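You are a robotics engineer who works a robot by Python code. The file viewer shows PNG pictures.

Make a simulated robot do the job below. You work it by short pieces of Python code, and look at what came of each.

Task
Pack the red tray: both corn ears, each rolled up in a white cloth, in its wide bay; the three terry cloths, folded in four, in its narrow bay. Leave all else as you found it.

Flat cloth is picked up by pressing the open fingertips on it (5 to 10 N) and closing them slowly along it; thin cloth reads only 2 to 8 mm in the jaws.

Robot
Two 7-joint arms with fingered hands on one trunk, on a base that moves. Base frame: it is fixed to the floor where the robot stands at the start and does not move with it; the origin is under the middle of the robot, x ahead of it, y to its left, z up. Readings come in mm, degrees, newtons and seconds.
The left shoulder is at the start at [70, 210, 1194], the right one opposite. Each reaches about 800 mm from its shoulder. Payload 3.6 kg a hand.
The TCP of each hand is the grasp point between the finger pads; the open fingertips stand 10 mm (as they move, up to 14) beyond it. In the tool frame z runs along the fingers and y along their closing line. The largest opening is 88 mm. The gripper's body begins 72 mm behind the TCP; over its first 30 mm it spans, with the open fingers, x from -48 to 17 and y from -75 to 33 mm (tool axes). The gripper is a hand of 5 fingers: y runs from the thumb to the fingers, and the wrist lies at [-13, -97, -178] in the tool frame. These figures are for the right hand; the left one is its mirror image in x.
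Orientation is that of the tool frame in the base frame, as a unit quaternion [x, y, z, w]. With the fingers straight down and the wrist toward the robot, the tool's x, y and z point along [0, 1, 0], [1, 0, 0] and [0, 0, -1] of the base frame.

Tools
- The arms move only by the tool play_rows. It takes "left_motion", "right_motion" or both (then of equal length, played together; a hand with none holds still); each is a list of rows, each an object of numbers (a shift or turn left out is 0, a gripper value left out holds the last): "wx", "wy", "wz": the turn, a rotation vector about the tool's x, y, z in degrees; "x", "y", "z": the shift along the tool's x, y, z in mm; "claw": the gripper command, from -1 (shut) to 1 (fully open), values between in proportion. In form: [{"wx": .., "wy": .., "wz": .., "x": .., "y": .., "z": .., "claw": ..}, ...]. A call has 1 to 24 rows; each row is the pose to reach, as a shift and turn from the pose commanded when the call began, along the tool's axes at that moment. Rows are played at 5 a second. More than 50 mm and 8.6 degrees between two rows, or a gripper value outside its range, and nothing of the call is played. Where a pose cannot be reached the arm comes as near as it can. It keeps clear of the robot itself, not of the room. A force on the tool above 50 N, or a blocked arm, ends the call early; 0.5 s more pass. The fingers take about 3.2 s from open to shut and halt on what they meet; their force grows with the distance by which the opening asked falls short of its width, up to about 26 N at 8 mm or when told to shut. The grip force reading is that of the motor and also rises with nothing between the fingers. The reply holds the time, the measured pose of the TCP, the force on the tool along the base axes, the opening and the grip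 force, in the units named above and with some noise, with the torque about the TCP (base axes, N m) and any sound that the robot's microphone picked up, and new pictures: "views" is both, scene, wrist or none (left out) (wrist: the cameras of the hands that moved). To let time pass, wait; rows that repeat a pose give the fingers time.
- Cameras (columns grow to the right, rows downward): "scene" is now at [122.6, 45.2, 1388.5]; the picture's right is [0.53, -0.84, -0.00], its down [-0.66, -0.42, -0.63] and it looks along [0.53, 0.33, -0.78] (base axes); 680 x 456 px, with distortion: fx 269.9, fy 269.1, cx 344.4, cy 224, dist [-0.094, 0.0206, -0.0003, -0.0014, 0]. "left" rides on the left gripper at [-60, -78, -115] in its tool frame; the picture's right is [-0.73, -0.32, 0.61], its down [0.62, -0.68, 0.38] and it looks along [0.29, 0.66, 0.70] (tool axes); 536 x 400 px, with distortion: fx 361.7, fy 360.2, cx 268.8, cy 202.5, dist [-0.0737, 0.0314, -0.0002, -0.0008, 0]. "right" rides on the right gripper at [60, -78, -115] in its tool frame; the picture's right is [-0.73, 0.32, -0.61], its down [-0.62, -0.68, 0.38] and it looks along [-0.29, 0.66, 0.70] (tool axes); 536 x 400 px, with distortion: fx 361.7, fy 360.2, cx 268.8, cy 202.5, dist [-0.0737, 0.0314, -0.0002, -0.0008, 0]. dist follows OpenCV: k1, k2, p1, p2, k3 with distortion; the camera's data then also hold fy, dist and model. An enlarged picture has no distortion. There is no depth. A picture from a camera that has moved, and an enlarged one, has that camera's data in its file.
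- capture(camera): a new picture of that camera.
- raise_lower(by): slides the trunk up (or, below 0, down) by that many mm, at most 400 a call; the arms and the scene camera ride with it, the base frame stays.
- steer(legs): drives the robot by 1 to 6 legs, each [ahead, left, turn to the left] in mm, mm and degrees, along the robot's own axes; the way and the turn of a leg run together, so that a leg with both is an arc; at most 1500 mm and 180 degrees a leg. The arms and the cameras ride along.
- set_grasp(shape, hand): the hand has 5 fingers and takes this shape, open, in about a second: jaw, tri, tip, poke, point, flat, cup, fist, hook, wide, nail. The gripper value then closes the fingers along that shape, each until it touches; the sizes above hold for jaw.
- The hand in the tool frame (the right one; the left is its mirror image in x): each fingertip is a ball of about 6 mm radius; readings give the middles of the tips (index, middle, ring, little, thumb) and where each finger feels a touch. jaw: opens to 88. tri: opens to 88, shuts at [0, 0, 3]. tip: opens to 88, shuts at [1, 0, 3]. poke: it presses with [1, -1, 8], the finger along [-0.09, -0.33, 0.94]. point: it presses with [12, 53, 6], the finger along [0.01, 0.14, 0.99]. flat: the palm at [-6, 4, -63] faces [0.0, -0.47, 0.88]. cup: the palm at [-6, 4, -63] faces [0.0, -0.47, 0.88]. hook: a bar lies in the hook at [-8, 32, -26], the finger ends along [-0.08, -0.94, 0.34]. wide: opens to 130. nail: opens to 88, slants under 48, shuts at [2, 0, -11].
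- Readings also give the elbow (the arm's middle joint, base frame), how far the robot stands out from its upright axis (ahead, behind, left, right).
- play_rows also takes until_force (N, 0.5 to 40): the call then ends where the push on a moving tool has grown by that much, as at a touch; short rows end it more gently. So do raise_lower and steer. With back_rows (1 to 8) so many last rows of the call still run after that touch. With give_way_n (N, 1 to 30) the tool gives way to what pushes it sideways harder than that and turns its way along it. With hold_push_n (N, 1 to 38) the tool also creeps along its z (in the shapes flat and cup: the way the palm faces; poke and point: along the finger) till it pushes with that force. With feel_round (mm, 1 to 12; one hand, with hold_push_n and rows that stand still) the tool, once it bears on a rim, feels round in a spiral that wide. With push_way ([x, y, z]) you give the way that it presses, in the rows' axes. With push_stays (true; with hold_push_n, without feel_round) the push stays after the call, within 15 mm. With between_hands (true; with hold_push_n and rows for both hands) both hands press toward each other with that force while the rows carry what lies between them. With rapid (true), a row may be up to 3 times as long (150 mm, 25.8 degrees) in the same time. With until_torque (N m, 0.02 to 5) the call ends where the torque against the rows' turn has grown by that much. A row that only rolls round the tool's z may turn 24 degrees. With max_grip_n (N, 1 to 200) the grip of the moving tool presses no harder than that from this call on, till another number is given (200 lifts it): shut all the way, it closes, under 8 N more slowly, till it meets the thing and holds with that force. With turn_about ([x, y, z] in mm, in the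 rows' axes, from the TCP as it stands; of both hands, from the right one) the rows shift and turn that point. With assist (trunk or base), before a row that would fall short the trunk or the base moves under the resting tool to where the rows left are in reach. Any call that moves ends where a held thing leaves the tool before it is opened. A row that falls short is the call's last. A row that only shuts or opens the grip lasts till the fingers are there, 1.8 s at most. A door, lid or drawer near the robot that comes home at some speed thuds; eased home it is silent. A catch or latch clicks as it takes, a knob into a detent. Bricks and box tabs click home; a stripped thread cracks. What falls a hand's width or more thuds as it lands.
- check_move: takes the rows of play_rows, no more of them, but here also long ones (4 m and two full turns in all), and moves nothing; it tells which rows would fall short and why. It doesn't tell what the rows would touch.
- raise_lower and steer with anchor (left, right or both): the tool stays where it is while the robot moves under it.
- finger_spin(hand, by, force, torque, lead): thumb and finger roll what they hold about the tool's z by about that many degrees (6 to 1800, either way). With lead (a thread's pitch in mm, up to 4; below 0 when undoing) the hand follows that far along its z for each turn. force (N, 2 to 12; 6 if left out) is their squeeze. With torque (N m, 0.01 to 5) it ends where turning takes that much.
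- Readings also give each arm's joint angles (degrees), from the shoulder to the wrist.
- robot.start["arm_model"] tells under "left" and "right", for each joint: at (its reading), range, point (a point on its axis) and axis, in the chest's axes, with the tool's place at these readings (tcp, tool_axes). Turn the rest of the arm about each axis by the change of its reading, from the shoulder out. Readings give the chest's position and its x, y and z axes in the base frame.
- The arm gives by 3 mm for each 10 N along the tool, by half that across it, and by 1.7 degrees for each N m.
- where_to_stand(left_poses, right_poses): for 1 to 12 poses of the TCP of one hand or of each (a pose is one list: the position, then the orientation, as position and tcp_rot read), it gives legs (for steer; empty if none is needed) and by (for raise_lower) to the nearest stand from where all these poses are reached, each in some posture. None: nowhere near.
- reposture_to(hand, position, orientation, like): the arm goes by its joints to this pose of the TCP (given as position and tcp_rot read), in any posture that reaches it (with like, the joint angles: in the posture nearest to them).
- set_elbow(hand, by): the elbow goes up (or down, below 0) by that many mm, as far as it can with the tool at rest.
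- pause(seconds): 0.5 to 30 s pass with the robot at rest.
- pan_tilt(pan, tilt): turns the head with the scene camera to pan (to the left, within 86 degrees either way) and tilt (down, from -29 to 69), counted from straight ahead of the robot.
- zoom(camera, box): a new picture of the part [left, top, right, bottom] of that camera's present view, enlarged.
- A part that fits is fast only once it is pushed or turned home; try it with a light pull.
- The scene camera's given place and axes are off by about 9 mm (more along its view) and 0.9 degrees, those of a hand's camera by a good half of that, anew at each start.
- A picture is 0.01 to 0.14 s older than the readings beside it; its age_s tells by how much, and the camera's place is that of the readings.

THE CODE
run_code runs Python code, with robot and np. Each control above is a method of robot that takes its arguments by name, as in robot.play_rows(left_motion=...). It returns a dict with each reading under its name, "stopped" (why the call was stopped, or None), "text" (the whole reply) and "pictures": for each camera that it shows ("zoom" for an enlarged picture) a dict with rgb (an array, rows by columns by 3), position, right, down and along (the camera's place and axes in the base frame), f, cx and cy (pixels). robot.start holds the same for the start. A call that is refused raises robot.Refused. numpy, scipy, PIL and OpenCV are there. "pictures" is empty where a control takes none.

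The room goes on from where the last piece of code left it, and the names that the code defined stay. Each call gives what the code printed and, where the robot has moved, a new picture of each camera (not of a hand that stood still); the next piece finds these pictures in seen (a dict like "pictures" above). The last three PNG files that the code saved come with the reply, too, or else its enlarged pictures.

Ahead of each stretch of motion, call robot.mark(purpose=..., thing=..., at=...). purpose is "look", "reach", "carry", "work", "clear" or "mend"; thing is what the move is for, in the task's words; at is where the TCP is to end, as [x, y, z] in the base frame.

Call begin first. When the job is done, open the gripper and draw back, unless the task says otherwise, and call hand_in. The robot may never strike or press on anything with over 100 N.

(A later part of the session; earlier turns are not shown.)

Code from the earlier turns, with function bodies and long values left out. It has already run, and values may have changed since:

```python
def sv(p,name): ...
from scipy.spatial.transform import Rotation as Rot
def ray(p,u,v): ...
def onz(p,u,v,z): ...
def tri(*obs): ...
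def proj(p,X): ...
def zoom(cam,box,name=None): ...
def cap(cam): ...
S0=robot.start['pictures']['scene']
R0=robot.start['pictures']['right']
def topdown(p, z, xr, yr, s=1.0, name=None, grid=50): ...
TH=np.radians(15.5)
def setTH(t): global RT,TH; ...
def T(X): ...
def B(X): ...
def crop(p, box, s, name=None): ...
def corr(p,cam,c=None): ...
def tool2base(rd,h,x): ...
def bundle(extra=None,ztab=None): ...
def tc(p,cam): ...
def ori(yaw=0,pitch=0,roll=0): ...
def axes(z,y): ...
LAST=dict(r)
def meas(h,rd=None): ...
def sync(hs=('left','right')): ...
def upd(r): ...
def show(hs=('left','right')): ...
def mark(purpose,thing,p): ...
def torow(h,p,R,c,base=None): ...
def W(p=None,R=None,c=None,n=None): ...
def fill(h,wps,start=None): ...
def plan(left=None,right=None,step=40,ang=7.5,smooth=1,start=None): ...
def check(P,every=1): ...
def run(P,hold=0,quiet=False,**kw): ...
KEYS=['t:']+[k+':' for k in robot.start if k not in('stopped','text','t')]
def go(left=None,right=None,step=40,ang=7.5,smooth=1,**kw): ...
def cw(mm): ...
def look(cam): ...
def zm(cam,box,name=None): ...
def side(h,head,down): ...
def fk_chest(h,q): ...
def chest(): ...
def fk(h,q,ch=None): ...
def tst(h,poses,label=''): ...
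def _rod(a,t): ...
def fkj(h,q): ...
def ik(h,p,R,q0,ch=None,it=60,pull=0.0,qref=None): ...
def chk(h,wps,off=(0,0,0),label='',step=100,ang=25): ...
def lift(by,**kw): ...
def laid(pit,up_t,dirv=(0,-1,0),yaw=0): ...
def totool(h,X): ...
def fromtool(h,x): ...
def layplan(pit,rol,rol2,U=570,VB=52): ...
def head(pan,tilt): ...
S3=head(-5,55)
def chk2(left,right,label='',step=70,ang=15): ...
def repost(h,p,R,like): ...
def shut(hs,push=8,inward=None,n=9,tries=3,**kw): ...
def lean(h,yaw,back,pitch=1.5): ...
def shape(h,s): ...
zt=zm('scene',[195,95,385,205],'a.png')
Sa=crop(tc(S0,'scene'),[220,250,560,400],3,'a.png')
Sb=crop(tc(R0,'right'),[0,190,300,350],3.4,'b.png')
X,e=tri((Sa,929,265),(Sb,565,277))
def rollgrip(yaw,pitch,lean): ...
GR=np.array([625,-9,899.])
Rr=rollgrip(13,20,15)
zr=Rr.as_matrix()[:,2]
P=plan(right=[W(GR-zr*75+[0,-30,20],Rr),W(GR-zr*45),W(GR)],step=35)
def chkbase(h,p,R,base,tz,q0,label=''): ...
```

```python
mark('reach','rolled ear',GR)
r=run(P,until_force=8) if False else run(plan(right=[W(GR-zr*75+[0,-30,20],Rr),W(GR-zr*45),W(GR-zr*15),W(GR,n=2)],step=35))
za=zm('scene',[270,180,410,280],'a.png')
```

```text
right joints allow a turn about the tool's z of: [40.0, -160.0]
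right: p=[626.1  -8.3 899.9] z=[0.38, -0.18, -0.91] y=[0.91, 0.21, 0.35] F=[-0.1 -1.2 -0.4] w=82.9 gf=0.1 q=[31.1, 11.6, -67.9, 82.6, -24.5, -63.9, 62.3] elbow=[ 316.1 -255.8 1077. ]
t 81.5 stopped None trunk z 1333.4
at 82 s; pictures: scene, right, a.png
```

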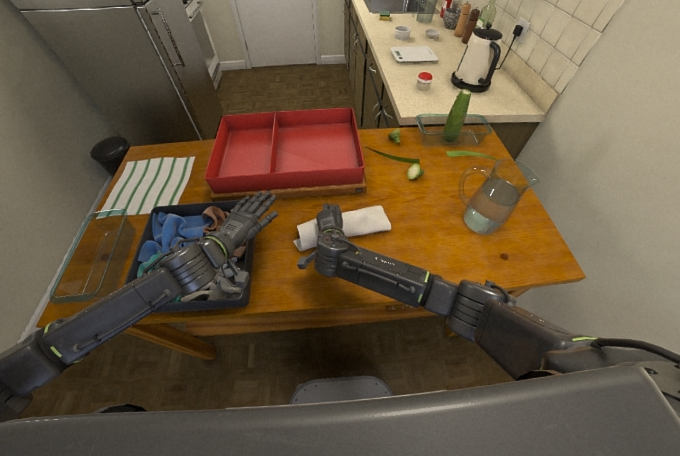

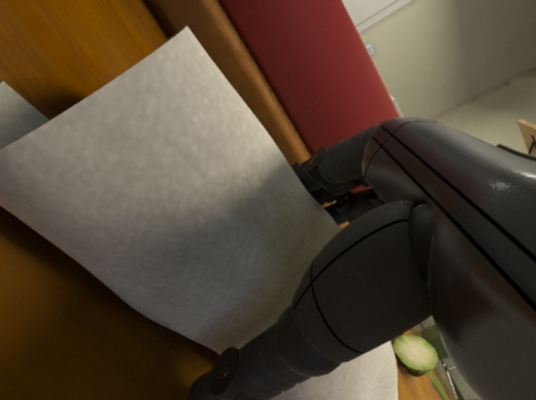

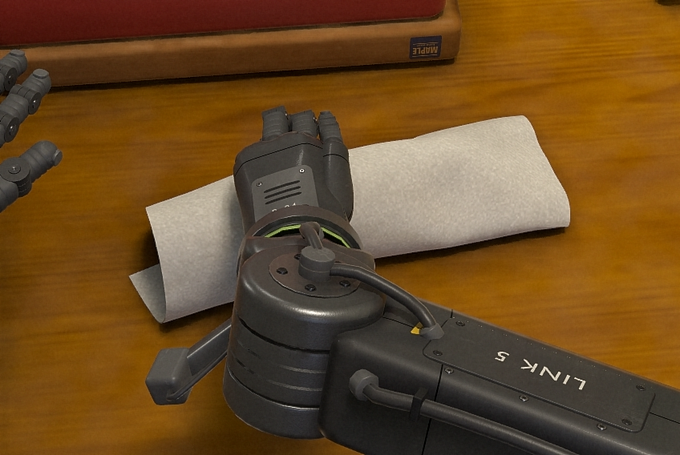

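```python
r=go(right=[W(c=-1,n=1),W(GR+zr*5,n=2)],hold=4,max_grip_n=24,smooth=0); print(r.get('right_touch'))
assert not r['stopped']
mark('carry','rolled ear to the wide bay',[910,85,945])
r=go(right=[W(GR+[0,0,15],n=2),W(GR+[0,0,45],rollgrip(15,12,15),n=2)]); print(r.get('right_touch'),r['right_torque'])
za=zm('scene',[270,170,410,280],'a.png'); zb=zm('left',[300,0,536,330],'b.png')
```

```text
left_mean force: [0.54, -2.28, 0.75] / right_mean force: [-2.38, -0.93, 8.9] / right_touch: [[4.9, 31.6, 2.0], -, -, -, [0.3, -29.3, 2.6]] / right joints allow a turn about the tool's z of: [40.0, -150.0]
right: p=[626.5  -8.5 899.5] z=[0.39, -0.18, -0.91] y=[0.91, 0.21, 0.35] F=[-2.6 -0.5  9.5] w=50.6 gf=24.4 q=[31.2, 11.4, -67.8, 81.9, -24.5, -63.5, 62.3] elbow=[ 316.4 -254.8 1077. ]
t 85.1 stopped None trunk z 1333.4
[[4.9, 31.6, 2.0], None, None, None, [0.3, -29.3, 2.6]]
right_touch: [[5.2, 31.7, 2.3], -, -, -, [1.6, -28.8, 2.2]] / right joints allow a turn about the tool's z of: [30.0, -140.0]
right: p=[626.2  -8.2 945.5] z=[0.27, -0.2, -0.94] y=[0.94, 0.25, 0.22] F=[-0.2 -0.6 -4.7] w=50.0 gf=24.2 q=[36.0, 12.8, -65.2, 90.3, -9.3, -72.7, 49.8] elbow=[ 337.9 -262.9 1094. ]
t 86.5 stopped None trunk z 1333.4
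[[5.2, 31.7, 2.3], None, None, None, [1.6, -28.8, 2.2]] [0.1, -0.04, 0.06]
at 87 s; pictures: scene, right, a.png, b.png
```

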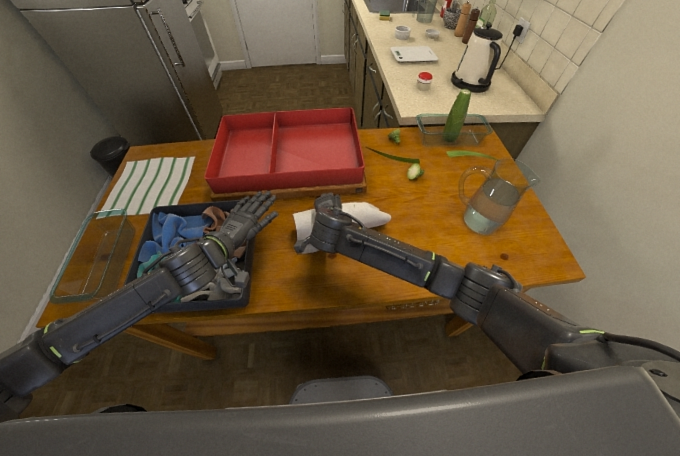

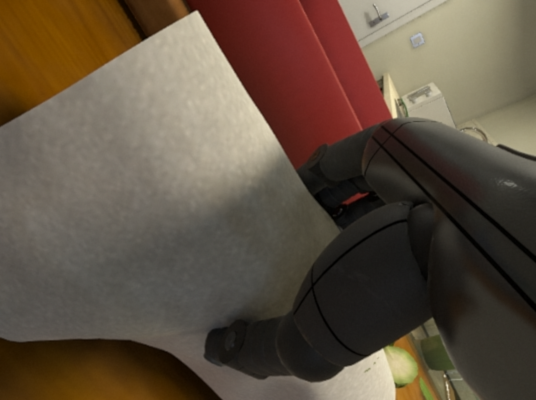

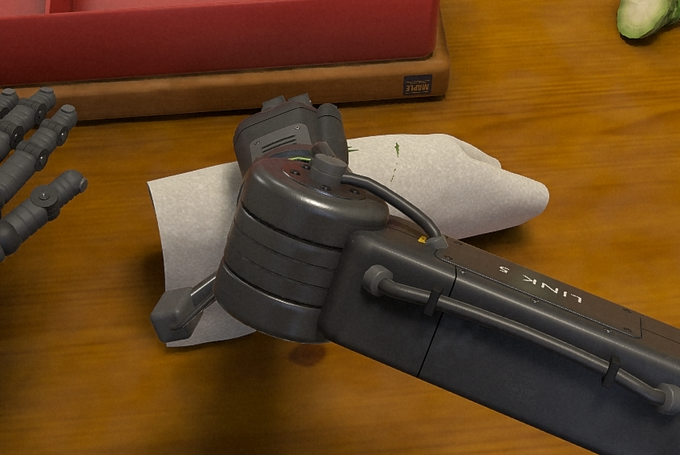

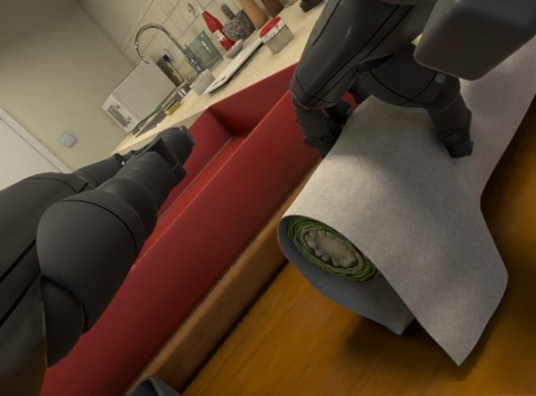

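```python
o,d=ray(zb,330,247); pv=fromtool('right',[3,1,2])
for t in np.arange(180,330,15): X=o+d*t; print(t,X,np.linalg.norm(X-pv).round())
print(pv); zc=zm('left',[380,60,536,330],'c.png')
```

```text
180 [563.2  91.8 979.7] 122.0
195 [575.1  87.5 971.6] 110.0
210 [587.1  83.1 963.6] 99.0
225 [599.   78.8 955.6] 90.0
240 [610.9  74.5 947.6] 82.0
255 [622.8  70.2 939.6] 76.0
270 [634.8  65.8 931.6] 73.0
285 [646.7  61.5 923.6] 73.0
300 [658.6  57.2 915.6] 75.0
315 [670.5  52.9 907.5] 81.0
[627.1  -5.5 943.1]
at 87 s; pictures: c.png
```

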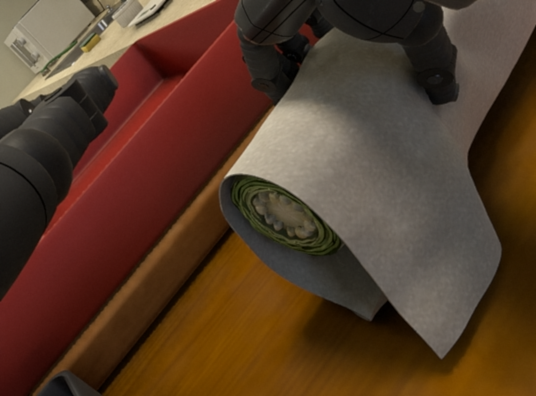

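```python
def base_now():
    x,y,hd=LAST['robot x, y, heading']; p=T([x,y,0]); return np.array([p[0],p[1],hd-np.degrees(TH)])
def leg_to(u,v,hd,frm=None):
    b=base_now() if frm is None else frm; d=Rot.from_euler('z',-b[2],degrees=True).apply([u-b[0],v-b[1],0])[:2]; th=np.radians(hd-b[2])
    if abs(th)>1e-4:
        s_,c_=np.sin(th)/th,(1-np.cos(th))/th; d=np.linalg.solve([[s_,-c_],[c_,s_]],d)
    return [float(d[0]),float(d[1]),float(np.degrees(th))]
def drive(*stands,**kw):
    legs=[];b=base_now()
    for s_ in stands: legs.append(leg_to(*s_,frm=b)); b=np.array(s_,float)
    r=robot.steer(legs=legs,**kw); upd(r); sync(); print('base',base_now(),r['stopped']); 
    extra=[l for l in r['text'].split('\n') if not any(l.startswith(k) for k in KEYS)]
    print(extra); return r
for base in ((200,0,15),(200,30,15),(230,60,0)):
    for p in ([895,15,1065],[895,-45,945]): chkbase('right',p,rollgrip(89,14,15),base,1334,[60,30,-70,40,90,-60,-50])
P=plan(right=[W([630,-30,1010],rollgrip(30,12,15)),W([660,-110,1070],rollgrip(74,12,15))],step=30,ang=6); check(P)
```

```text
(200, 0, 15) 1334 [ 58.5  28.7 -46.4  55.8  93.1 -58.5 -72.9] 0.0 elbow [ 594.2 -245.8 1205.8]
 (200, 0, 15) 1334 [  50.6   21.2  -28.2   32.5   88.9  -61.9 -100.7] 0.0 elbow [ 579.3 -218.  1169.8]
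 (200, 30, 15) 1334 [ 57.3  32.2 -45.3  57.1  95.3 -60.  -74.9] 0.0 elbow [ 589.3 -234.8 1205.6]
 (200, 30, 15) 1334 [  50.2   23.8  -26.9   32.    90.2  -64.3 -103. ] 0.0 elbow [ 578.  -202.2 1171.2]
 (230, 60, 0) 1334 [ 63.7  14.2 -50.4  45.2  95.2 -63.1 -81.8] 0.0 elbow [ 578.3 -204.4 1217.1]
 (230, 60, 0) 1334 [  58.8    6.2  -26.5   17.3   82.1  -67.1 -110.9] 14.6 elbow [ 574.1 -170.9 1198.1]
rows 10 | every row is in reach
right fingertips at the last pose, as now bent (base frame): [[662.0, 107.0, 1074.0], [676.0, 107.0, 1078.0], [688.0, 104.0, 1084.0], [698.0, 96.0, 1096.0], [664.0, 39.0, 1061.0]]
at 87 s; pictures: scene
```

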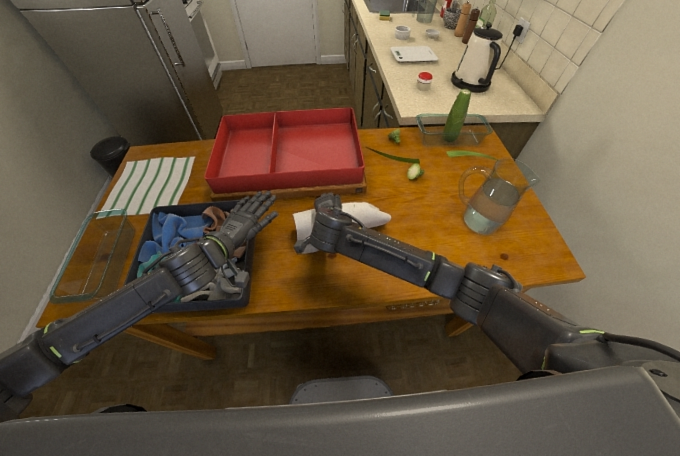

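```python
r=run(P); assert not r['stopped']
r=drive((220,0,15)); show(); print(r.get('right_touch'))
za=zm('scene',[280,130,520,330],'a.png')
```

```text
right_touch: [[4.9, 32.3, 1.8], -, -, -, [2.6, -29.3, 1.9]] / right joints allow a turn about the tool's z of: [80.0, -140.0]
right: p=[ 660.3 -109.2 1071. ] z=[0.31, 0.13, -0.94] y=[0.27, 0.94, 0.21] F=[ 0.5 -0.4 -4.8] w=49.8 gf=24.4 q=[59.7, 43.6, -66.9, 93.4, 84.3, -42.7, -39.5] elbow=[ 361.9 -412.7 1222. ]
t 89.9 stopped None trunk z 1333.3
base [217.3   1.   15. ] None
['right_touch: [[5.0, 31.9, 2.1], -, -, -, [2.0, -28.9, 2.5]]']
left: p=[640.8 278.4 998.4] z=[0.42, -0.08, -0.9] y=[0.89, -0.15, 0.43] F=[ 0.3 -1.9  0.4] w=0.0 gf=0.0 q=[15.8, 57.1, -48.2, 122.2, 2.0, -35.1, 54.0] elbow=[ 234.6  475.6 1161. ]
right: p=[ 806.7   54.  1070.4] z=[0.26, 0.2, -0.94] y=[0.02, 0.98, 0.21] F=[ 0.6 -0.5 -4.2] w=49.8 gf=23.9 q=[59.6, 43.7, -66.8, 93.5, 84.3, -42.7, -39.4] elbow=[ 595.7 -317.8 1222. ]
t 95.4 stopped None trunk z 1333.3
[[5.0, 31.9, 2.1], None, None, None, [2.0, -28.9, 2.5]]
at 96 s; pictures: scene, right, left, a.png
```

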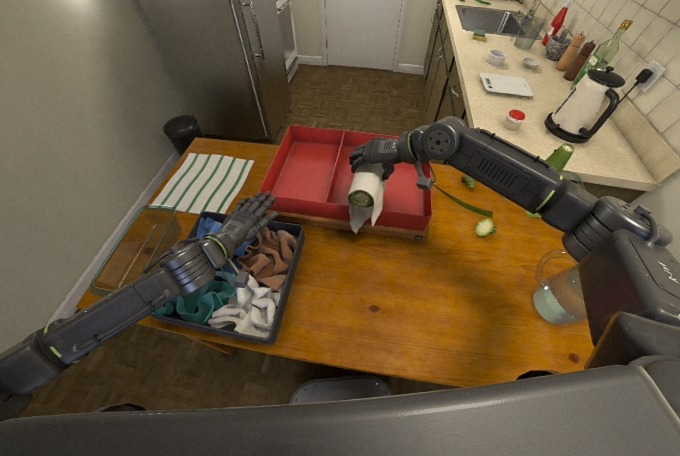

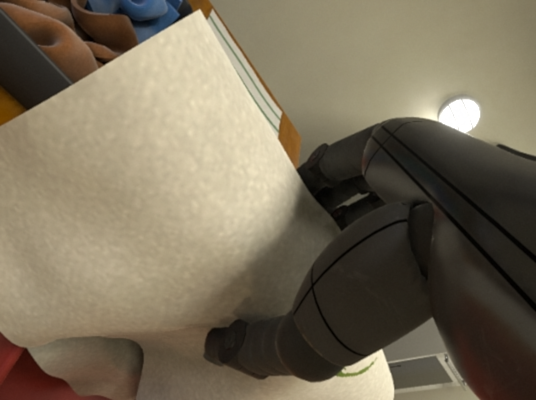

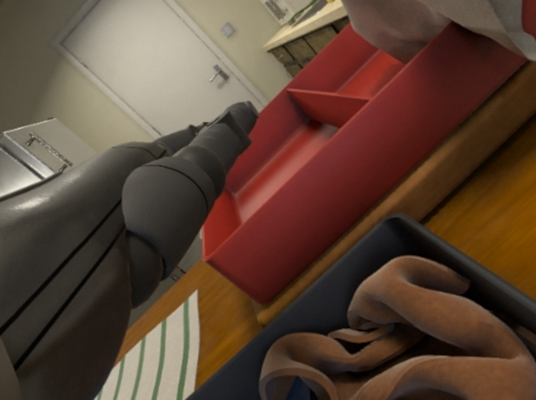

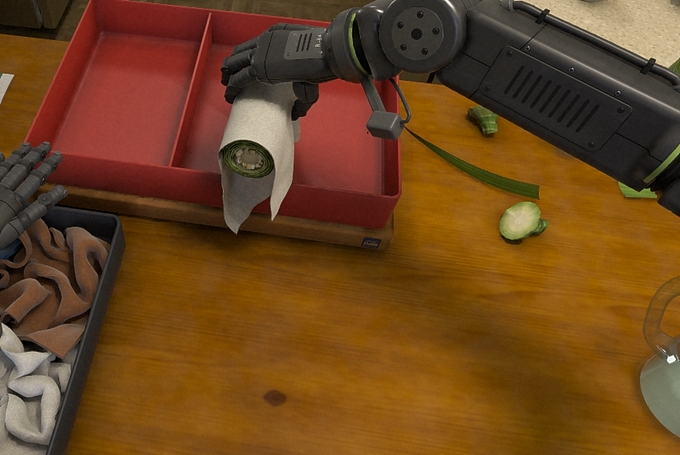

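```python
za=zm('scene',[325,135,415,245],'a.png'); zb=zm('left',[320,0,536,140],'b.png'); zc=zm('right',[0,250,260,400],'c.png')
```

```text
at 96 s; pictures: a.png, b.png, c.png
```

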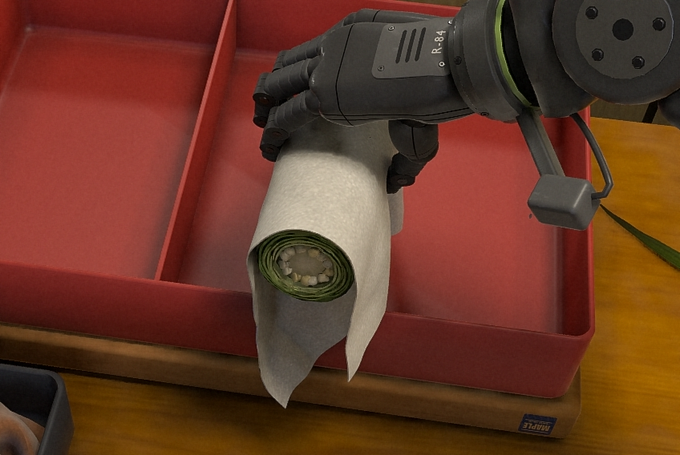

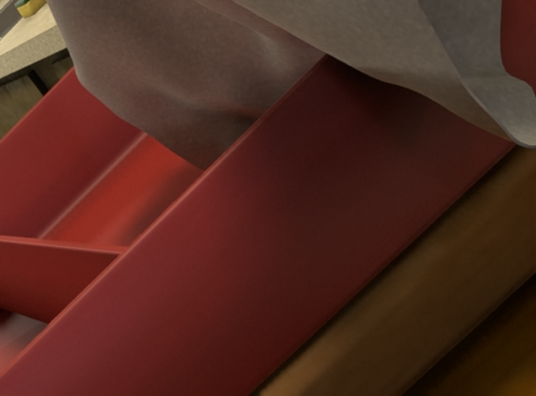

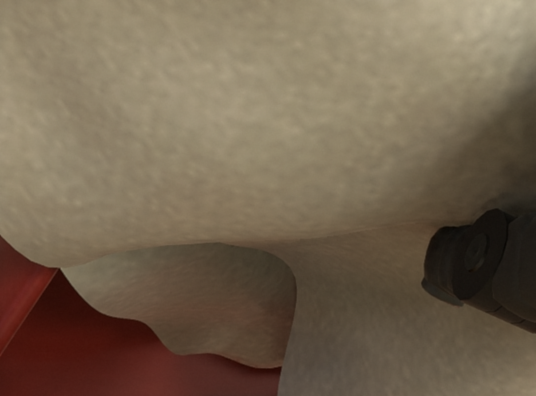

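```python
o,d=ray(za,285,405); print([ (o+d*(u-o[0])/d[0]).round() for u in (700,720,740)])
o,d=ray(za,305,265); print('butt',[ (o+d*(u-o[0])/d[0]).round() for u in (715,725,735)])
b=base_now()
for tz in (1334,1274):
  for p,pit in (([897,-100,1130],5),([897,45,941],-30),([897,20,941],33),([897,-45,941],33)):
    chkbase('right',p,rollgrip(89,pit,15),b,tz,[60,30,-70,40,90,-60,-50],pit)
```

```text
[array([700.,  62., 968.]), array([720.,  64., 936.]), array([740.,  66., 905.])]
butt [array([ 715.,   58., 1081.]), array([ 725.,   59., 1069.]), array([ 735.,   60., 1057.])]
5 [217.3   1.   15. ] 1334 [ 67.8  48.2 -58.3  69.2 101.4 -65.2 -67.6] 0.0 elbow [ 597.8 -334.8 1264.1]
-30 [217.3   1.   15. ] 1334 [ 70.3  -7.9 -55.1   2.   53.1 -57.8 -73.1] 9.5 elbow [ 599.7  -46.5 1248.8]
33 [217.3   1.   15. ] 1334 [  55.2   10.1    2.7    8.9   83.2  -67.  -123.5] 1.5 elbow [ 607.7 -169.3 1186.2]
33 [217.3   1.   15. ] 1334 [  48.7   14.9   10.    20.1   77.4  -74.6 -119.1] 3.8 elbow [ 592.4 -203.  1161.4]
5 [217.3   1.   15. ] 1274 [ 76.9  49.3 -62.8  69.6 104.5 -68.9 -64. ] 0.0 elbow [ 603.4 -336.8 1237.5]
-30 [217.3   1.   15. ] 1274 [ 72.2   6.5 -73.6  32.6  66.6 -68.5 -56.8] 0.0 elbow [ 625.4 -114.7 1188.5]
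33 [217.3   1.   15. ] 1274 [ 44.   19.2 -19.6  44.8  98.4 -62.  -98.2] 0.0 elbow [ 577.4 -215.2 1082.8]
33 [217.3   1.   15. ] 1274 [  42.5   25.2  -17.3   44.6  102.1  -67.5 -101. ] 0.0 elbow [ 573.1 -248.6 1085.7]
at 96 s; pictures: none, as the robot has not moved
```

```python
mark('mend','lay the sagged flap under the ear in the wide bay',[897,45,941])
P=plan(right=[W([825,40,1128],n=3),W([898,-30,1135],rollgrip(89,5,15)),W([898,-85,1100],rollgrip(89,0,15))],step=25); check(P)
r=run(P); assert not r['stopped']
r=lift(-70,anchor='both'); show()
za=zm('scene',[330,110,480,260],'a.png')
```

```text
rows 10 | every row is in reach
right fingertips at the last pose, as now bent (base frame): [[875.0, 191.0, 1097.0], [889.0, 196.0, 1101.0], [900.0, 197.0, 1107.0], [911.0, 195.0, 1120.0], [895.0, 125.0, 1097.0]]
right_touch: [[4.3, 32.3, 2.1], -, [-22.0, 30.3, -0.4], -, [1.8, -29.5, 2.9]] / right joints allow a turn about the tool's z of: [100.0, -30.0]
right: p=[ 897.   -86.8 1100.1] z=[0.26, 0.0, -0.96] y=[0.01, 1.0, 0.0] F=[ 0.3 -0.6 -4.2] w=49.8 gf=23.7 q=[68.1, 46.7, -63.1, 71.1, 96.8, -62.8, -64.2] elbow=[ 603.2 -328.1 1260. ]
t 98.9 stopped None trunk z 1333.4
left: p=[639.9 277.1 999.5] z=[0.42, -0.07, -0.9] y=[0.89, -0.15, 0.43] F=[ 0.5 -2.   0.6] w=0.0 gf=0.0 q=[24.2, 62.4, -47.6, 131.2, 13.5, -43.2, 52.1] elbow=[ 245.1  494.5 1124. ]
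right: p=[ 897.4  -85.5 1101.2] z=[0.26, -0.0, -0.97] y=[0.01, 1.0, 0.0] F=[-0.1 -0.3 -4.9] w=49.8 gf=24.3 q=[75.8, 47.0, -62.4, 72.1, 97.4, -69.9, -59.7] elbow=[ 610.5 -328.1 1219.9]
t 100.7 stopped None trunk z 1263.2
at 101 s; pictures: scene, right, a.png
```

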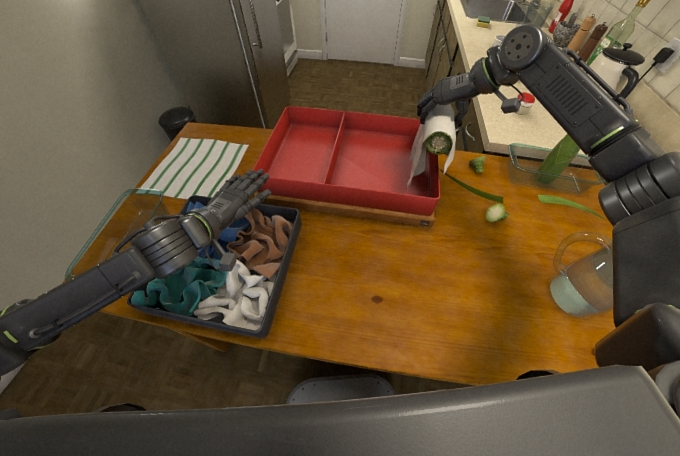

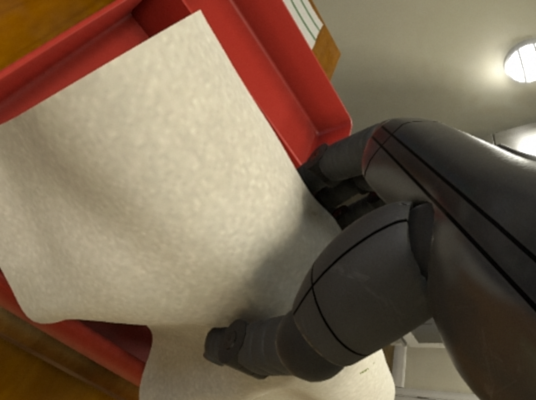

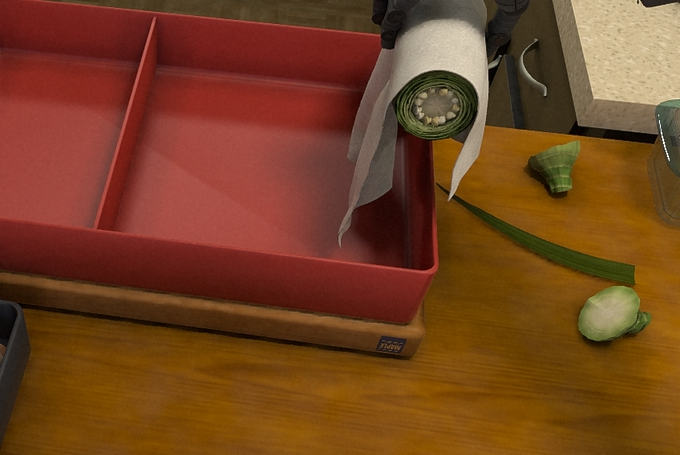

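```python
def onu(p,a,b,u): o,d=ray(p,a,b); return o+d*(u-o[0])/d[0]
def onv(p,a,b,v): o,d=ray(p,a,b); return o+d*(v-o[1])/d[1]
for u in (805,820): print(u,'butt',onu(za,436,104,u),'long',onu(za,341,247,u),'short',onu(za,450,200,u))
print('far long',[onu(za,348,157,u) for u in (1000,1040,1070)])
print('tray',onz(za,436,271,977),onz(za,97,228,977))
```

```text
805 butt [ 805.   -78.2 1111.5] long [805.  -44.4 961.8] short [ 805.  -112.6 1028.9]
820 butt [ 820.   -81.6 1100.3] long [820.  -46.8 945.8] short [ 820.  -117.1 1015.1]
far long [array([1000. ,  -55.1,  889.4]), array([1040. ,  -60.1,  855. ]), array([1070. ,  -63.8,  829.2])]
tray [ 779.7 -117.1  977. ] [773.7 155.1 977. ]
at 101 s; pictures: none, as the robot has not moved
```

```python
U=897
P=plan(right=[W([U,-90,1062],rollgrip(89,-3,15)),W([U,-30,1008],rollgrip(89,-12,15)),W([U,25,968],rollgrip(89,-22,15)),W([U,55,952],rollgrip(89,-27,15))],step=20); check(P)
r=run(P); assert not r['stopped']
r=go(right=[W([U,64,936],rollgrip(89,-27,15))],step=6,until_force=5)
za=zm('scene',[320,110,460,230],'a.png')
```

```text
rows 12 | every row is in reach
right fingertips at the last pose, as now bent (base frame): [[839.0, 321.0, 932.0], [853.0, 327.0, 935.0], [864.0, 331.0, 941.0], [873.0, 335.0, 955.0], [857.0, 263.0, 964.0]]
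right_touch: [[4.5, 32.4, 2.7], -, [-21.5, 30.0, -0.3], -, [2.3, -29.0, 2.5]] / right joints allow a turn about the tool's z of: [120.0, -10.0]
right: p=[897.7  55.3 950.5] z=[0.25, -0.44, -0.86] y=[0.02, 0.89, -0.45] F=[-0.7 -0.7 -4.4] w=49.8 gf=23.8 q=[74.9, 10.4, -78.3, 40.8, 72.4, -68.2, -51.6] elbow=[ 634.9 -135.6 1189. ]
t 103.9 stopped None trunk z 1263.4
right resync 12.7 0.3
right_touch: [[5.1, 31.6, 1.5], [-9.7, 31.2, 3.3], [-23.1, 30.5, -1.1], -, [2.1, -28.8, 2.0]] / right joints allow a turn about the tool's z of: [130.0, -10.0] / stopped in row 3 (right hand): the force on the tool changed by as much as was asked; the commanded pose now lies on the row's line, as far along as the tool got
STOPPED stopped in row 3 (right hand): the force on the tool changed by as much as was asked; the commanded pose now lies on the row's line, as far along as the tool got
right: p=[898.   59.3 947.7] z=[0.25, -0.44, -0.86] y=[0.02, 0.89, -0.45] F=[-0.3 -0.1 -2.9] w=49.4 gf=24.6 q=[74.7, 9.4, -78.1, 39.4, 72.1, -67.8, -52.1] elbow=[ 633.3 -130.  1188. ]
t 105.2 stopped stopped in row 3 (right hand): the force on the tool changed by as much as was asked; the commanded pose now lies on the row's line, as far along as the tool got trunk z 1263.3
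at 105 s; pictures: scene, right, a.png
```

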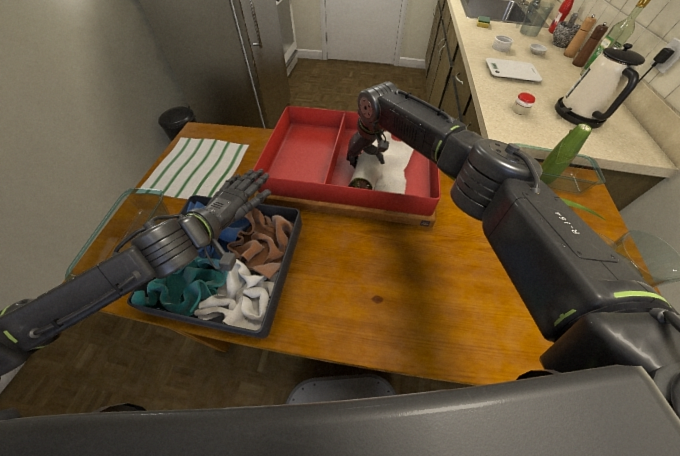

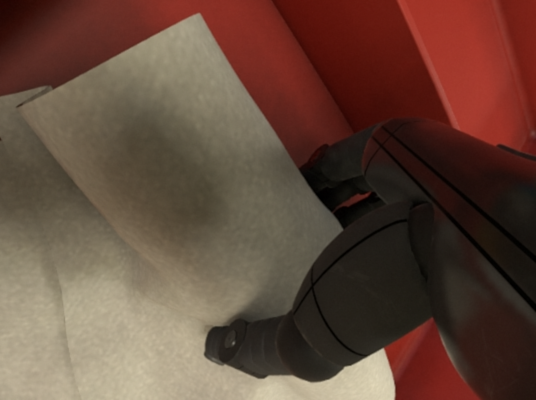

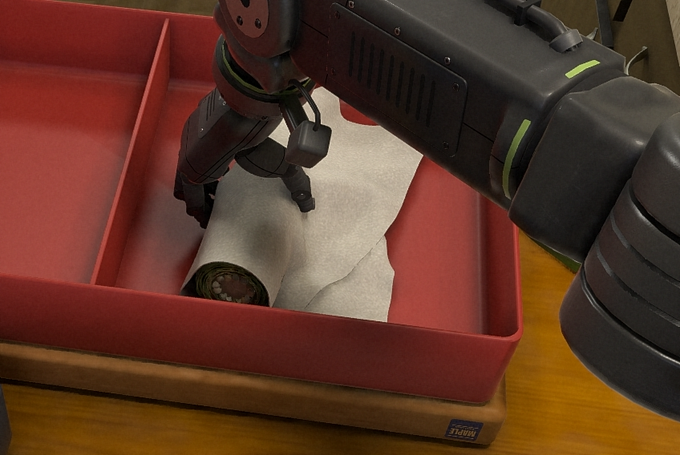

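```python
za=zm('scene',[340,115,440,205],'a.png')
topdown(za,917,(780,1120),(-140,160),2.5,'b.png');
zc=look('right'); topdown(zc,917,(760,1000),(-140,160),2.5,'c.png');
```

```text
at 105 s; pictures: a.png, b.png, c.png
```

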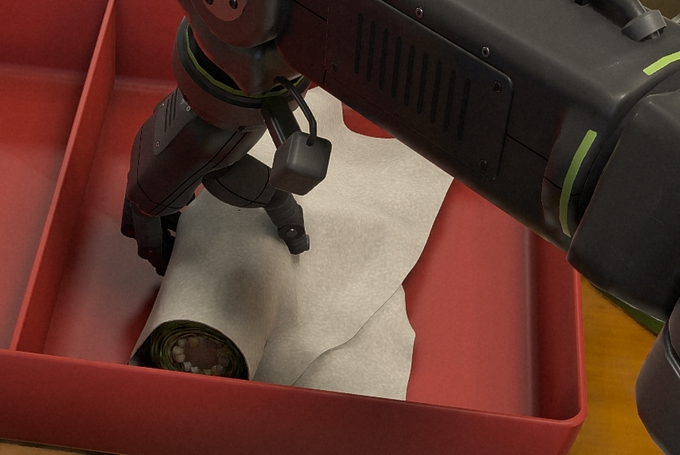

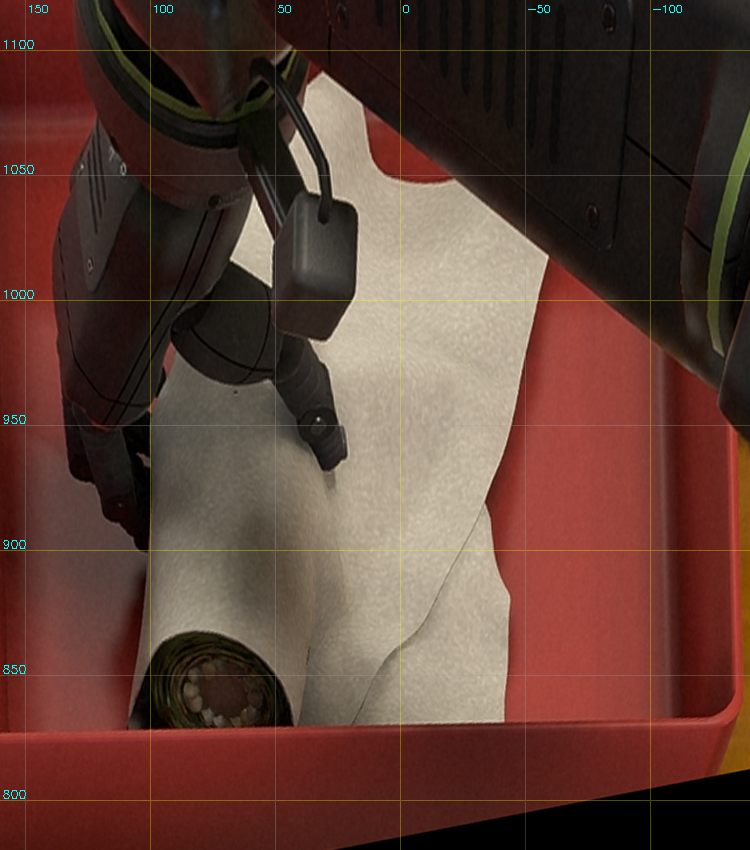

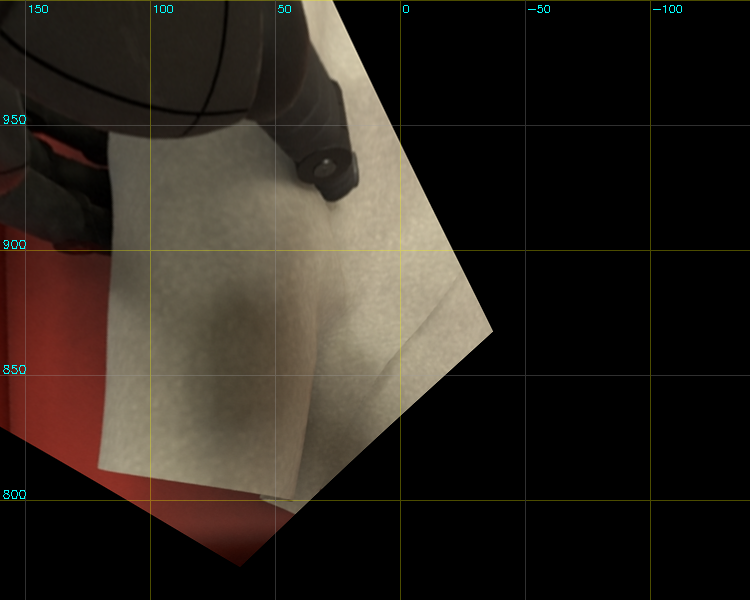

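```python
for px in ((122,228),(128,185),(135,145)):
    X=onu(za,*px,895); print(X,totool('right',X))
print('divider top',[onz(za,u,v,974) for u,v in ((12,348),(60,170),(108,5))])
print(LAST['right_fingertips'])
for p,pit in (([897,60,946],33),([897,90,946],-18)):
    chkbase('right',p,rollgrip(89,pit,15),base_now(),1263,LAST['right_joint angles'],pit)
```

```text
[895.  124.7 952.5] [ -4.4  56.1 -33.9]
[895.  121.8 983. ] [-11.2  39.7 -58.8]
[ 895.   118.5 1009.6] [-17.1  24.8 -80.3]
divider top [array([776.4, 158. , 974. ]), array([910.5, 162.5, 974. ]), array([1066.4,  165.6,  974. ])]
[[5.2, 36.2, 2.9], [-10.0, 36.8, 3.0], [-24.0, 34.0, -0.4], [-36.2, 29.8, -10.0], [1.6, -32.4, 3.9]]
33 [216.9   1.   15. ] 1263 [ 45.8  16.6 -22.8  46.6  96.7 -58.4 -93.7] 0.0 elbow [ 581.6 -198.8 1075.6]
-18 [216.9   1.   15. ] 1263 [ 71.7   6.4 -68.1  34.3  71.  -63.6 -57.6] 0.0 elbow [ 625.1 -115.1 1177.2]
at 105 s; pictures: none, as the robot has not moved
```

```python
def axp(v,pit,z=945,u=898,lean=15,yaw=89,c=None,n=None):
    R=rollgrip(yaw,pit,lean); return W(np.array([u,v,z])-R.apply([0,0,2.]),R,c,n)
def sweep(v0,v1,p0,p1,z0,z1=None,k=4,**kw):
    z1=z0 if z1 is None else z1
    return [axp(v0+(v1-v0)*i/k,p0+(p1-p0)*i/k,z0+(z1-z0)*i/k,**kw) for i in range(1,k+1)]
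p,R=meas('right'); A=p+R.apply([0,1,2]); print('axis',A)
mark('work','roll the ear up in the white cloth, in the wide bay',[898,87,947])
r=go(right=[axp(59,-27,945,c=cw(72),n=1)],hold=3,quiet=True)
P=plan(right=sweep(59,59,-27,29,945,945.5),ang=8); check(P); r=run(P)
za=zm('scene',[340,115,440,205],'a.png')
```

```text
axis [898.5  59.3 945.5]
left_mean force: [0.76, -1.82, 0.74] / right_mean force: [-0.47, -0.72, -0.03] / right_touch: [[7.6, 47.1, 9.1], -, -, -, -] / right joints allow a turn about the tool's z of: [120.0, -10.0]
rows 7 | every row is in reach
right fingertips at the last pose, as now bent (base frame): [[836.0, 331.0, 963.0], [850.0, 333.0, 968.0], [862.0, 333.0, 973.0], [873.0, 327.0, 987.0], [860.0, 259.0, 924.0]]
right joints allow a turn about the tool's z of: [30.0, -30.0]
right: p=[897.1  55.1 948.1] z=[0.27, 0.46, -0.85] y=[0.02, 0.88, 0.48] F=[ 0.7 -1.1  0.5] w=72.4 gf=0.0 q=[49.6, 24.7, -42.3, 52.3, 108.6, -50.1, -88.9] elbow=[ 593.3 -233.  1094. ]
t 109.7 stopped None trunk z 1263.4
at 110 s; pictures: scene, right, a.png
```

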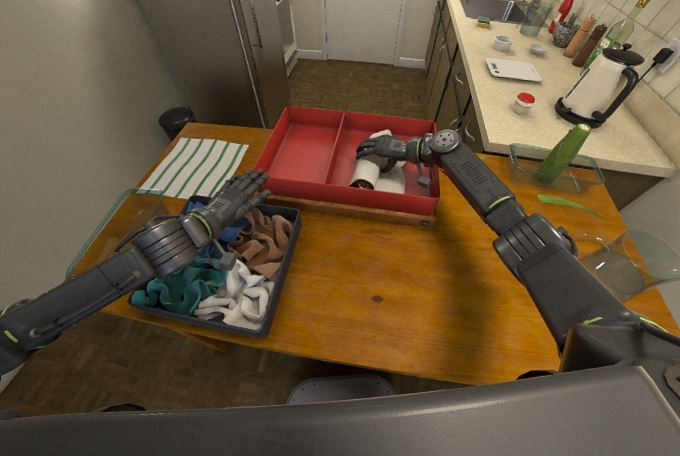

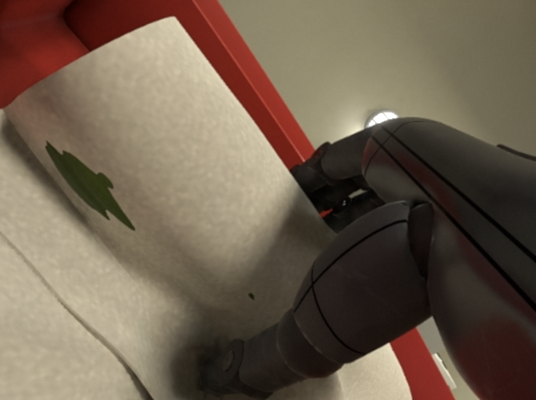

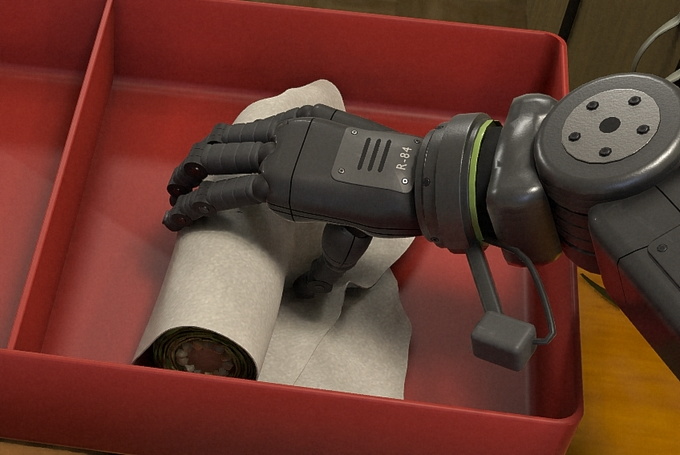

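```python
r=go(right=[axp(59,29,945.5,c=-1,n=1)],hold=3,max_grip_n=18); assert not r['stopped']
P=plan(right=sweep(59,86,29,-25,946,946),ang=7); r=run(P,hold=1); print(r.get('right_touch'))
za=zm('scene',[340,115,440,205],'a.png')
```

```text
left_mean force: [0.99, -1.45, 0.88] / right_mean force: [1.16, -0.41, 0.47] / right_touch: [[5.3, 28.9, 3.2], [-9.2, 28.2, 3.3], [-22.5, 25.8, 1.1], -, [0.7, -32.7, 2.1]] / right joints allow a turn about the tool's z of: [30.0, -30.0]
right: p=[896.8  55.4 947.6] z=[0.27, 0.46, -0.85] y=[0.02, 0.88, 0.48] F=[ 1.  -1.8  0.8] w=59.2 gf=17.7 q=[49.5, 24.7, -42.4, 52.4, 108.4, -49.9, -88.7] elbow=[ 592.3 -232.8 1094. ]
t 113.3 stopped None trunk z 1263.4
right_touch: [[5.3, 29.7, 2.3], [-9.2, 29.1, 3.1], [-21.4, 26.2, 1.0], -, [1.3, -32.6, 1.0]] / right joints allow a turn about the tool's z of: [120.0, 0.0]
right: p=[897.   84.7 947.5] z=[0.25, -0.41, -0.87] y=[0.01, 0.91, -0.43] F=[-0.5 -0.8 -1.7] w=56.8 gf=17.4 q=[75.1, 4.4, -76.9, 32.6, 72.9, -66.2, -54.8] elbow=[ 627.9 -104.6 1190. ]
t 116.4 stopped None trunk z 1263.0
[[5.3, 29.7, 2.3], [-9.2, 29.1, 3.1], [-21.4, 26.2, 1.0], None, [1.3, -32.6, 1.0]]
at 116 s; pictures: scene, right, a.png
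```

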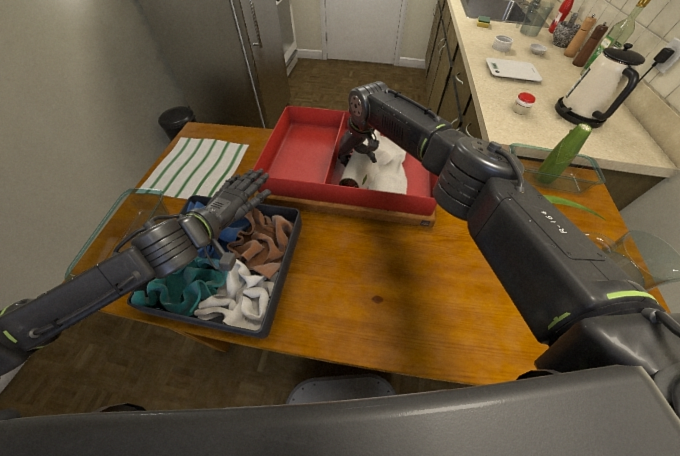

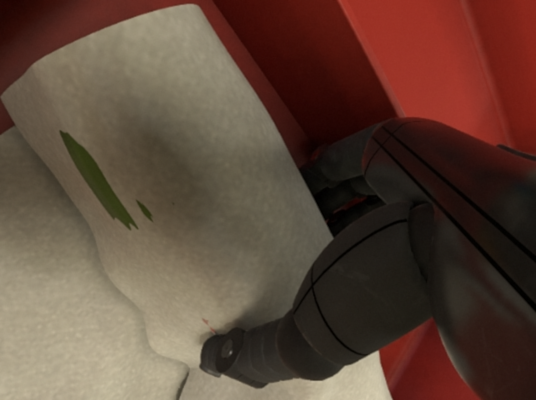

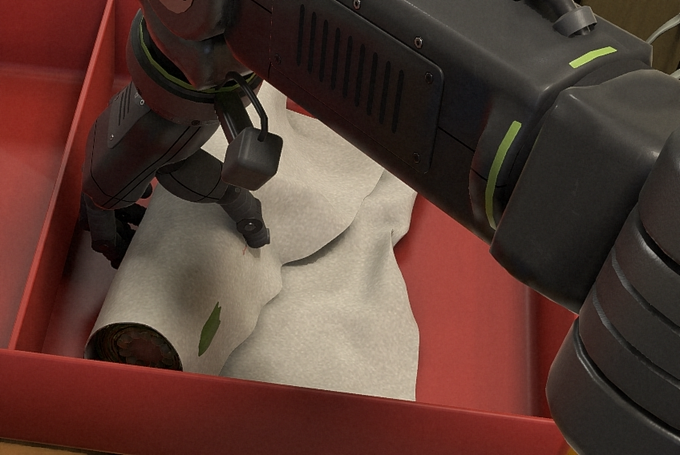

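```python
print('butt',onz(za,135,352,946))
def stroke(v0,v1,pa,pb,pprev,z=946,**kw):
    r=go(right=[axp(v0,pprev,z-0.5,c=cw(71),n=1,**kw)],hold=1,quiet=True); assert not r['stopped']
    r=go(right=sweep(v0,v0,pprev,pa,z,z,**kw),ang=8.4,quiet=True,smooth=0); assert not r['stopped']
    r=go(right=[W(c=-1,n=1)],hold=2,quiet=True); assert not r['stopped']; print('grip',r['right_grip_width'])
    r=go(right=sweep(v0,v1,pa,pb,z+1,z+1,**kw),ang=7.5); assert not r['stopped']
    return r
r=go(right=sweep(86,59,-25,29,946,947),ang=7.5); assert not r['stopped']
zb=zm('scene',[340,115,440,205],'b.png')
r=stroke(59,31,-32,24,29)
za=zm('scene',[340,115,440,205],'a.png')
```

```text
butt [811.  102.1 946. ]
right_touch: [[5.2, 29.8, 1.5], [-9.3, 28.1, 2.3], [-21.5, 25.8, 1.0], -, [1.2, -32.1, 0.4]] / right joints allow a turn about the tool's z of: [30.0, -30.0]
right: p=[897.1  56.1 948.9] z=[0.27, 0.46, -0.84] y=[0.01, 0.88, 0.48] F=[ 1.3 -1.3 -1.4] w=56.5 gf=18.3 q=[50.1, 25.1, -43.7, 52.3, 110.3, -49.7, -89.7] elbow=[ 594.  -234.3 1096. ]
t 119.3 stopped None trunk z 1263.8
right joints allow a turn about the tool's z of: [30.0, -30.0]
right_touch: [[7.0, 44.6, 8.2], -, -, -, -] / right joints allow a turn about the tool's z of: [120.0, 0.0]
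left_mean force: [1.09, -1.84, 0.78] / right_mean force: [-0.22, -0.96, -0.37] / right_touch: [[4.8, 28.6, 0.3], -, -, -, [1.2, -33.0, 1.4]] / right joints allow a turn about the tool's z of: [120.0, 0.0]
grip 55.9
right_touch: [[6.7, 28.9, 2.1], -, -, -, [0.1, -33.3, 0.5]] / right joints allow a turn about the tool's z of: [30.0, -30.0]
right: p=[896.7  26.8 951.5] z=[0.27, 0.39, -0.88] y=[0.02, 0.91, 0.4] F=[-0.1 -1.1  3.7] w=55.9 gf=18.4 q=[51.7, 30.1, -48.3, 56.4, 108.6, -49.6, -84.5] elbow=[ 595.8 -257.6 1108. ]
t 127.8 stopped None trunk z 1263.5
at 128 s; pictures: scene, right, b.png, a.png
```

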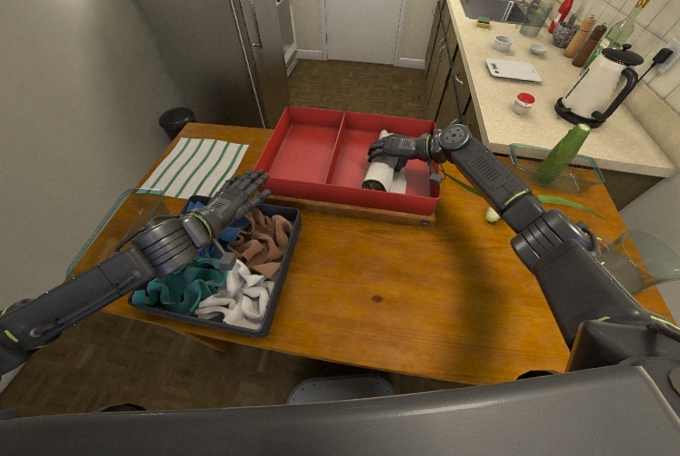

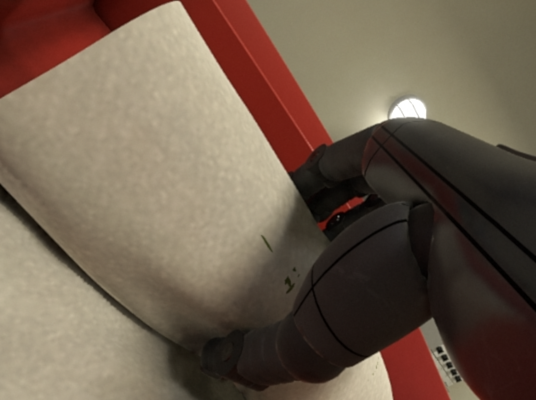

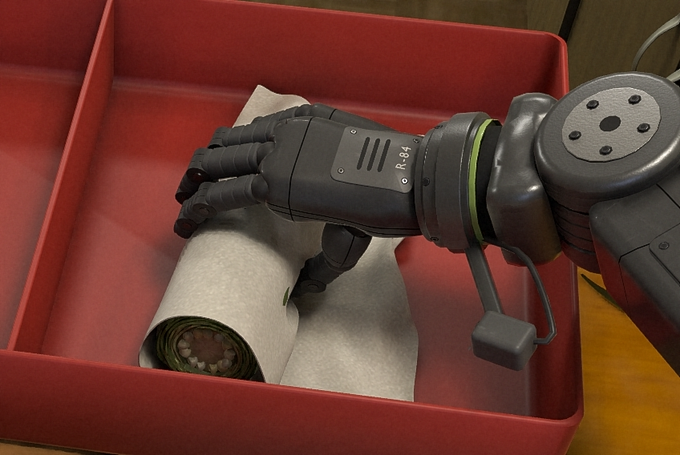

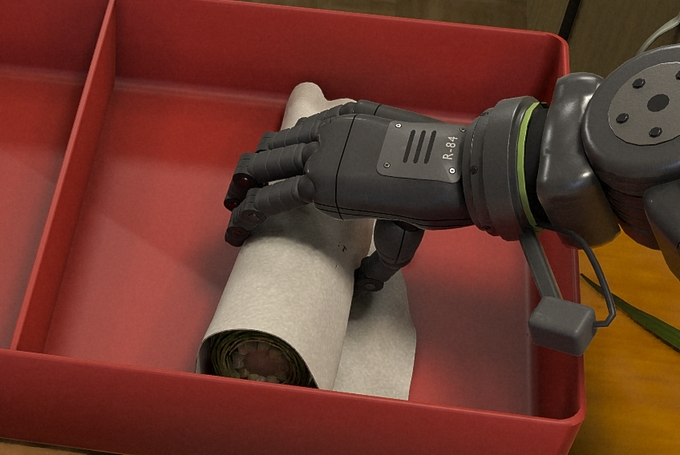

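```python
r=stroke(29,2,-33,20,24,z=949,lean=12)
zb=zm('scene',[340,115,440,205],'b.png')
r=stroke(2,-24,-33,18,20,z=949,lean=12)
za=zm('scene',[340,115,450,205],'a.png')
```

```text
right joints allow a turn about the tool's z of: [30.0, -20.0]
right joints allow a turn about the tool's z of: [120.0, 0.0]
left_mean force: [0.74, -1.6, 0.53] / right_mean force: [-0.93, -0.91, -0.35] / right_touch: [[5.6, 27.2, 3.4], -, -, -, [0.9, -34.8, 2.7]] / right joints allow a turn about the tool's z of: [120.0, 0.0]
grip 58.2
right_touch: [[5.8, 28.5, 5.5], -, -, -, [0.8, -34.3, 4.0]] / right joints allow a turn about the tool's z of: [30.0, -30.0]
right: p=[897.   -0.7 955.9] z=[0.21, 0.33, -0.92] y=[0.01, 0.94, 0.34] F=[-0.4 -1.5  5.9] w=57.4 gf=17.7 q=[55.3, 32.5, -51.8, 54.5, 109.2, -54.8, -82.5] elbow=[ 602.6 -266.7 1124. ]
t 136.3 stopped None trunk z 1263.7
right joints allow a turn about the tool's z of: [30.0, -30.0]
right joints allow a turn about the tool's z of: [120.0, -10.0]
left_mean force: [0.83, -1.6, 0.59] / right_mean force: [-0.84, -0.77, -1.01] / right_touch: [[5.9, 19.9, 5.1], -, -, -, [-0.2, -41.9, 2.8]] / right joints allow a turn about the tool's z of: [120.0, -10.0]
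grip 54.0
right resync 10.0 0.4
right_touch: [[5.1, 18.0, 5.5], -, -, -, [-1.1, -43.6, 1.7]] / right joints allow a turn about the tool's z of: [30.0, -30.0]
right: p=[896.  -27.9 961.2] z=[0.22, 0.29, -0.93] y=[0.01, 0.95, 0.3] F=[-2.  -2.8 15.6] w=53.6 gf=18.5 q=[55.9, 36.2, -53.4, 56.6, 109.9, -55.6, -82.0] elbow=[ 599.7 -284.6 1131. ]
t 145.3 stopped None trunk z 1263.4
at 145 s; pictures: scene, right, b.png, a.png
```

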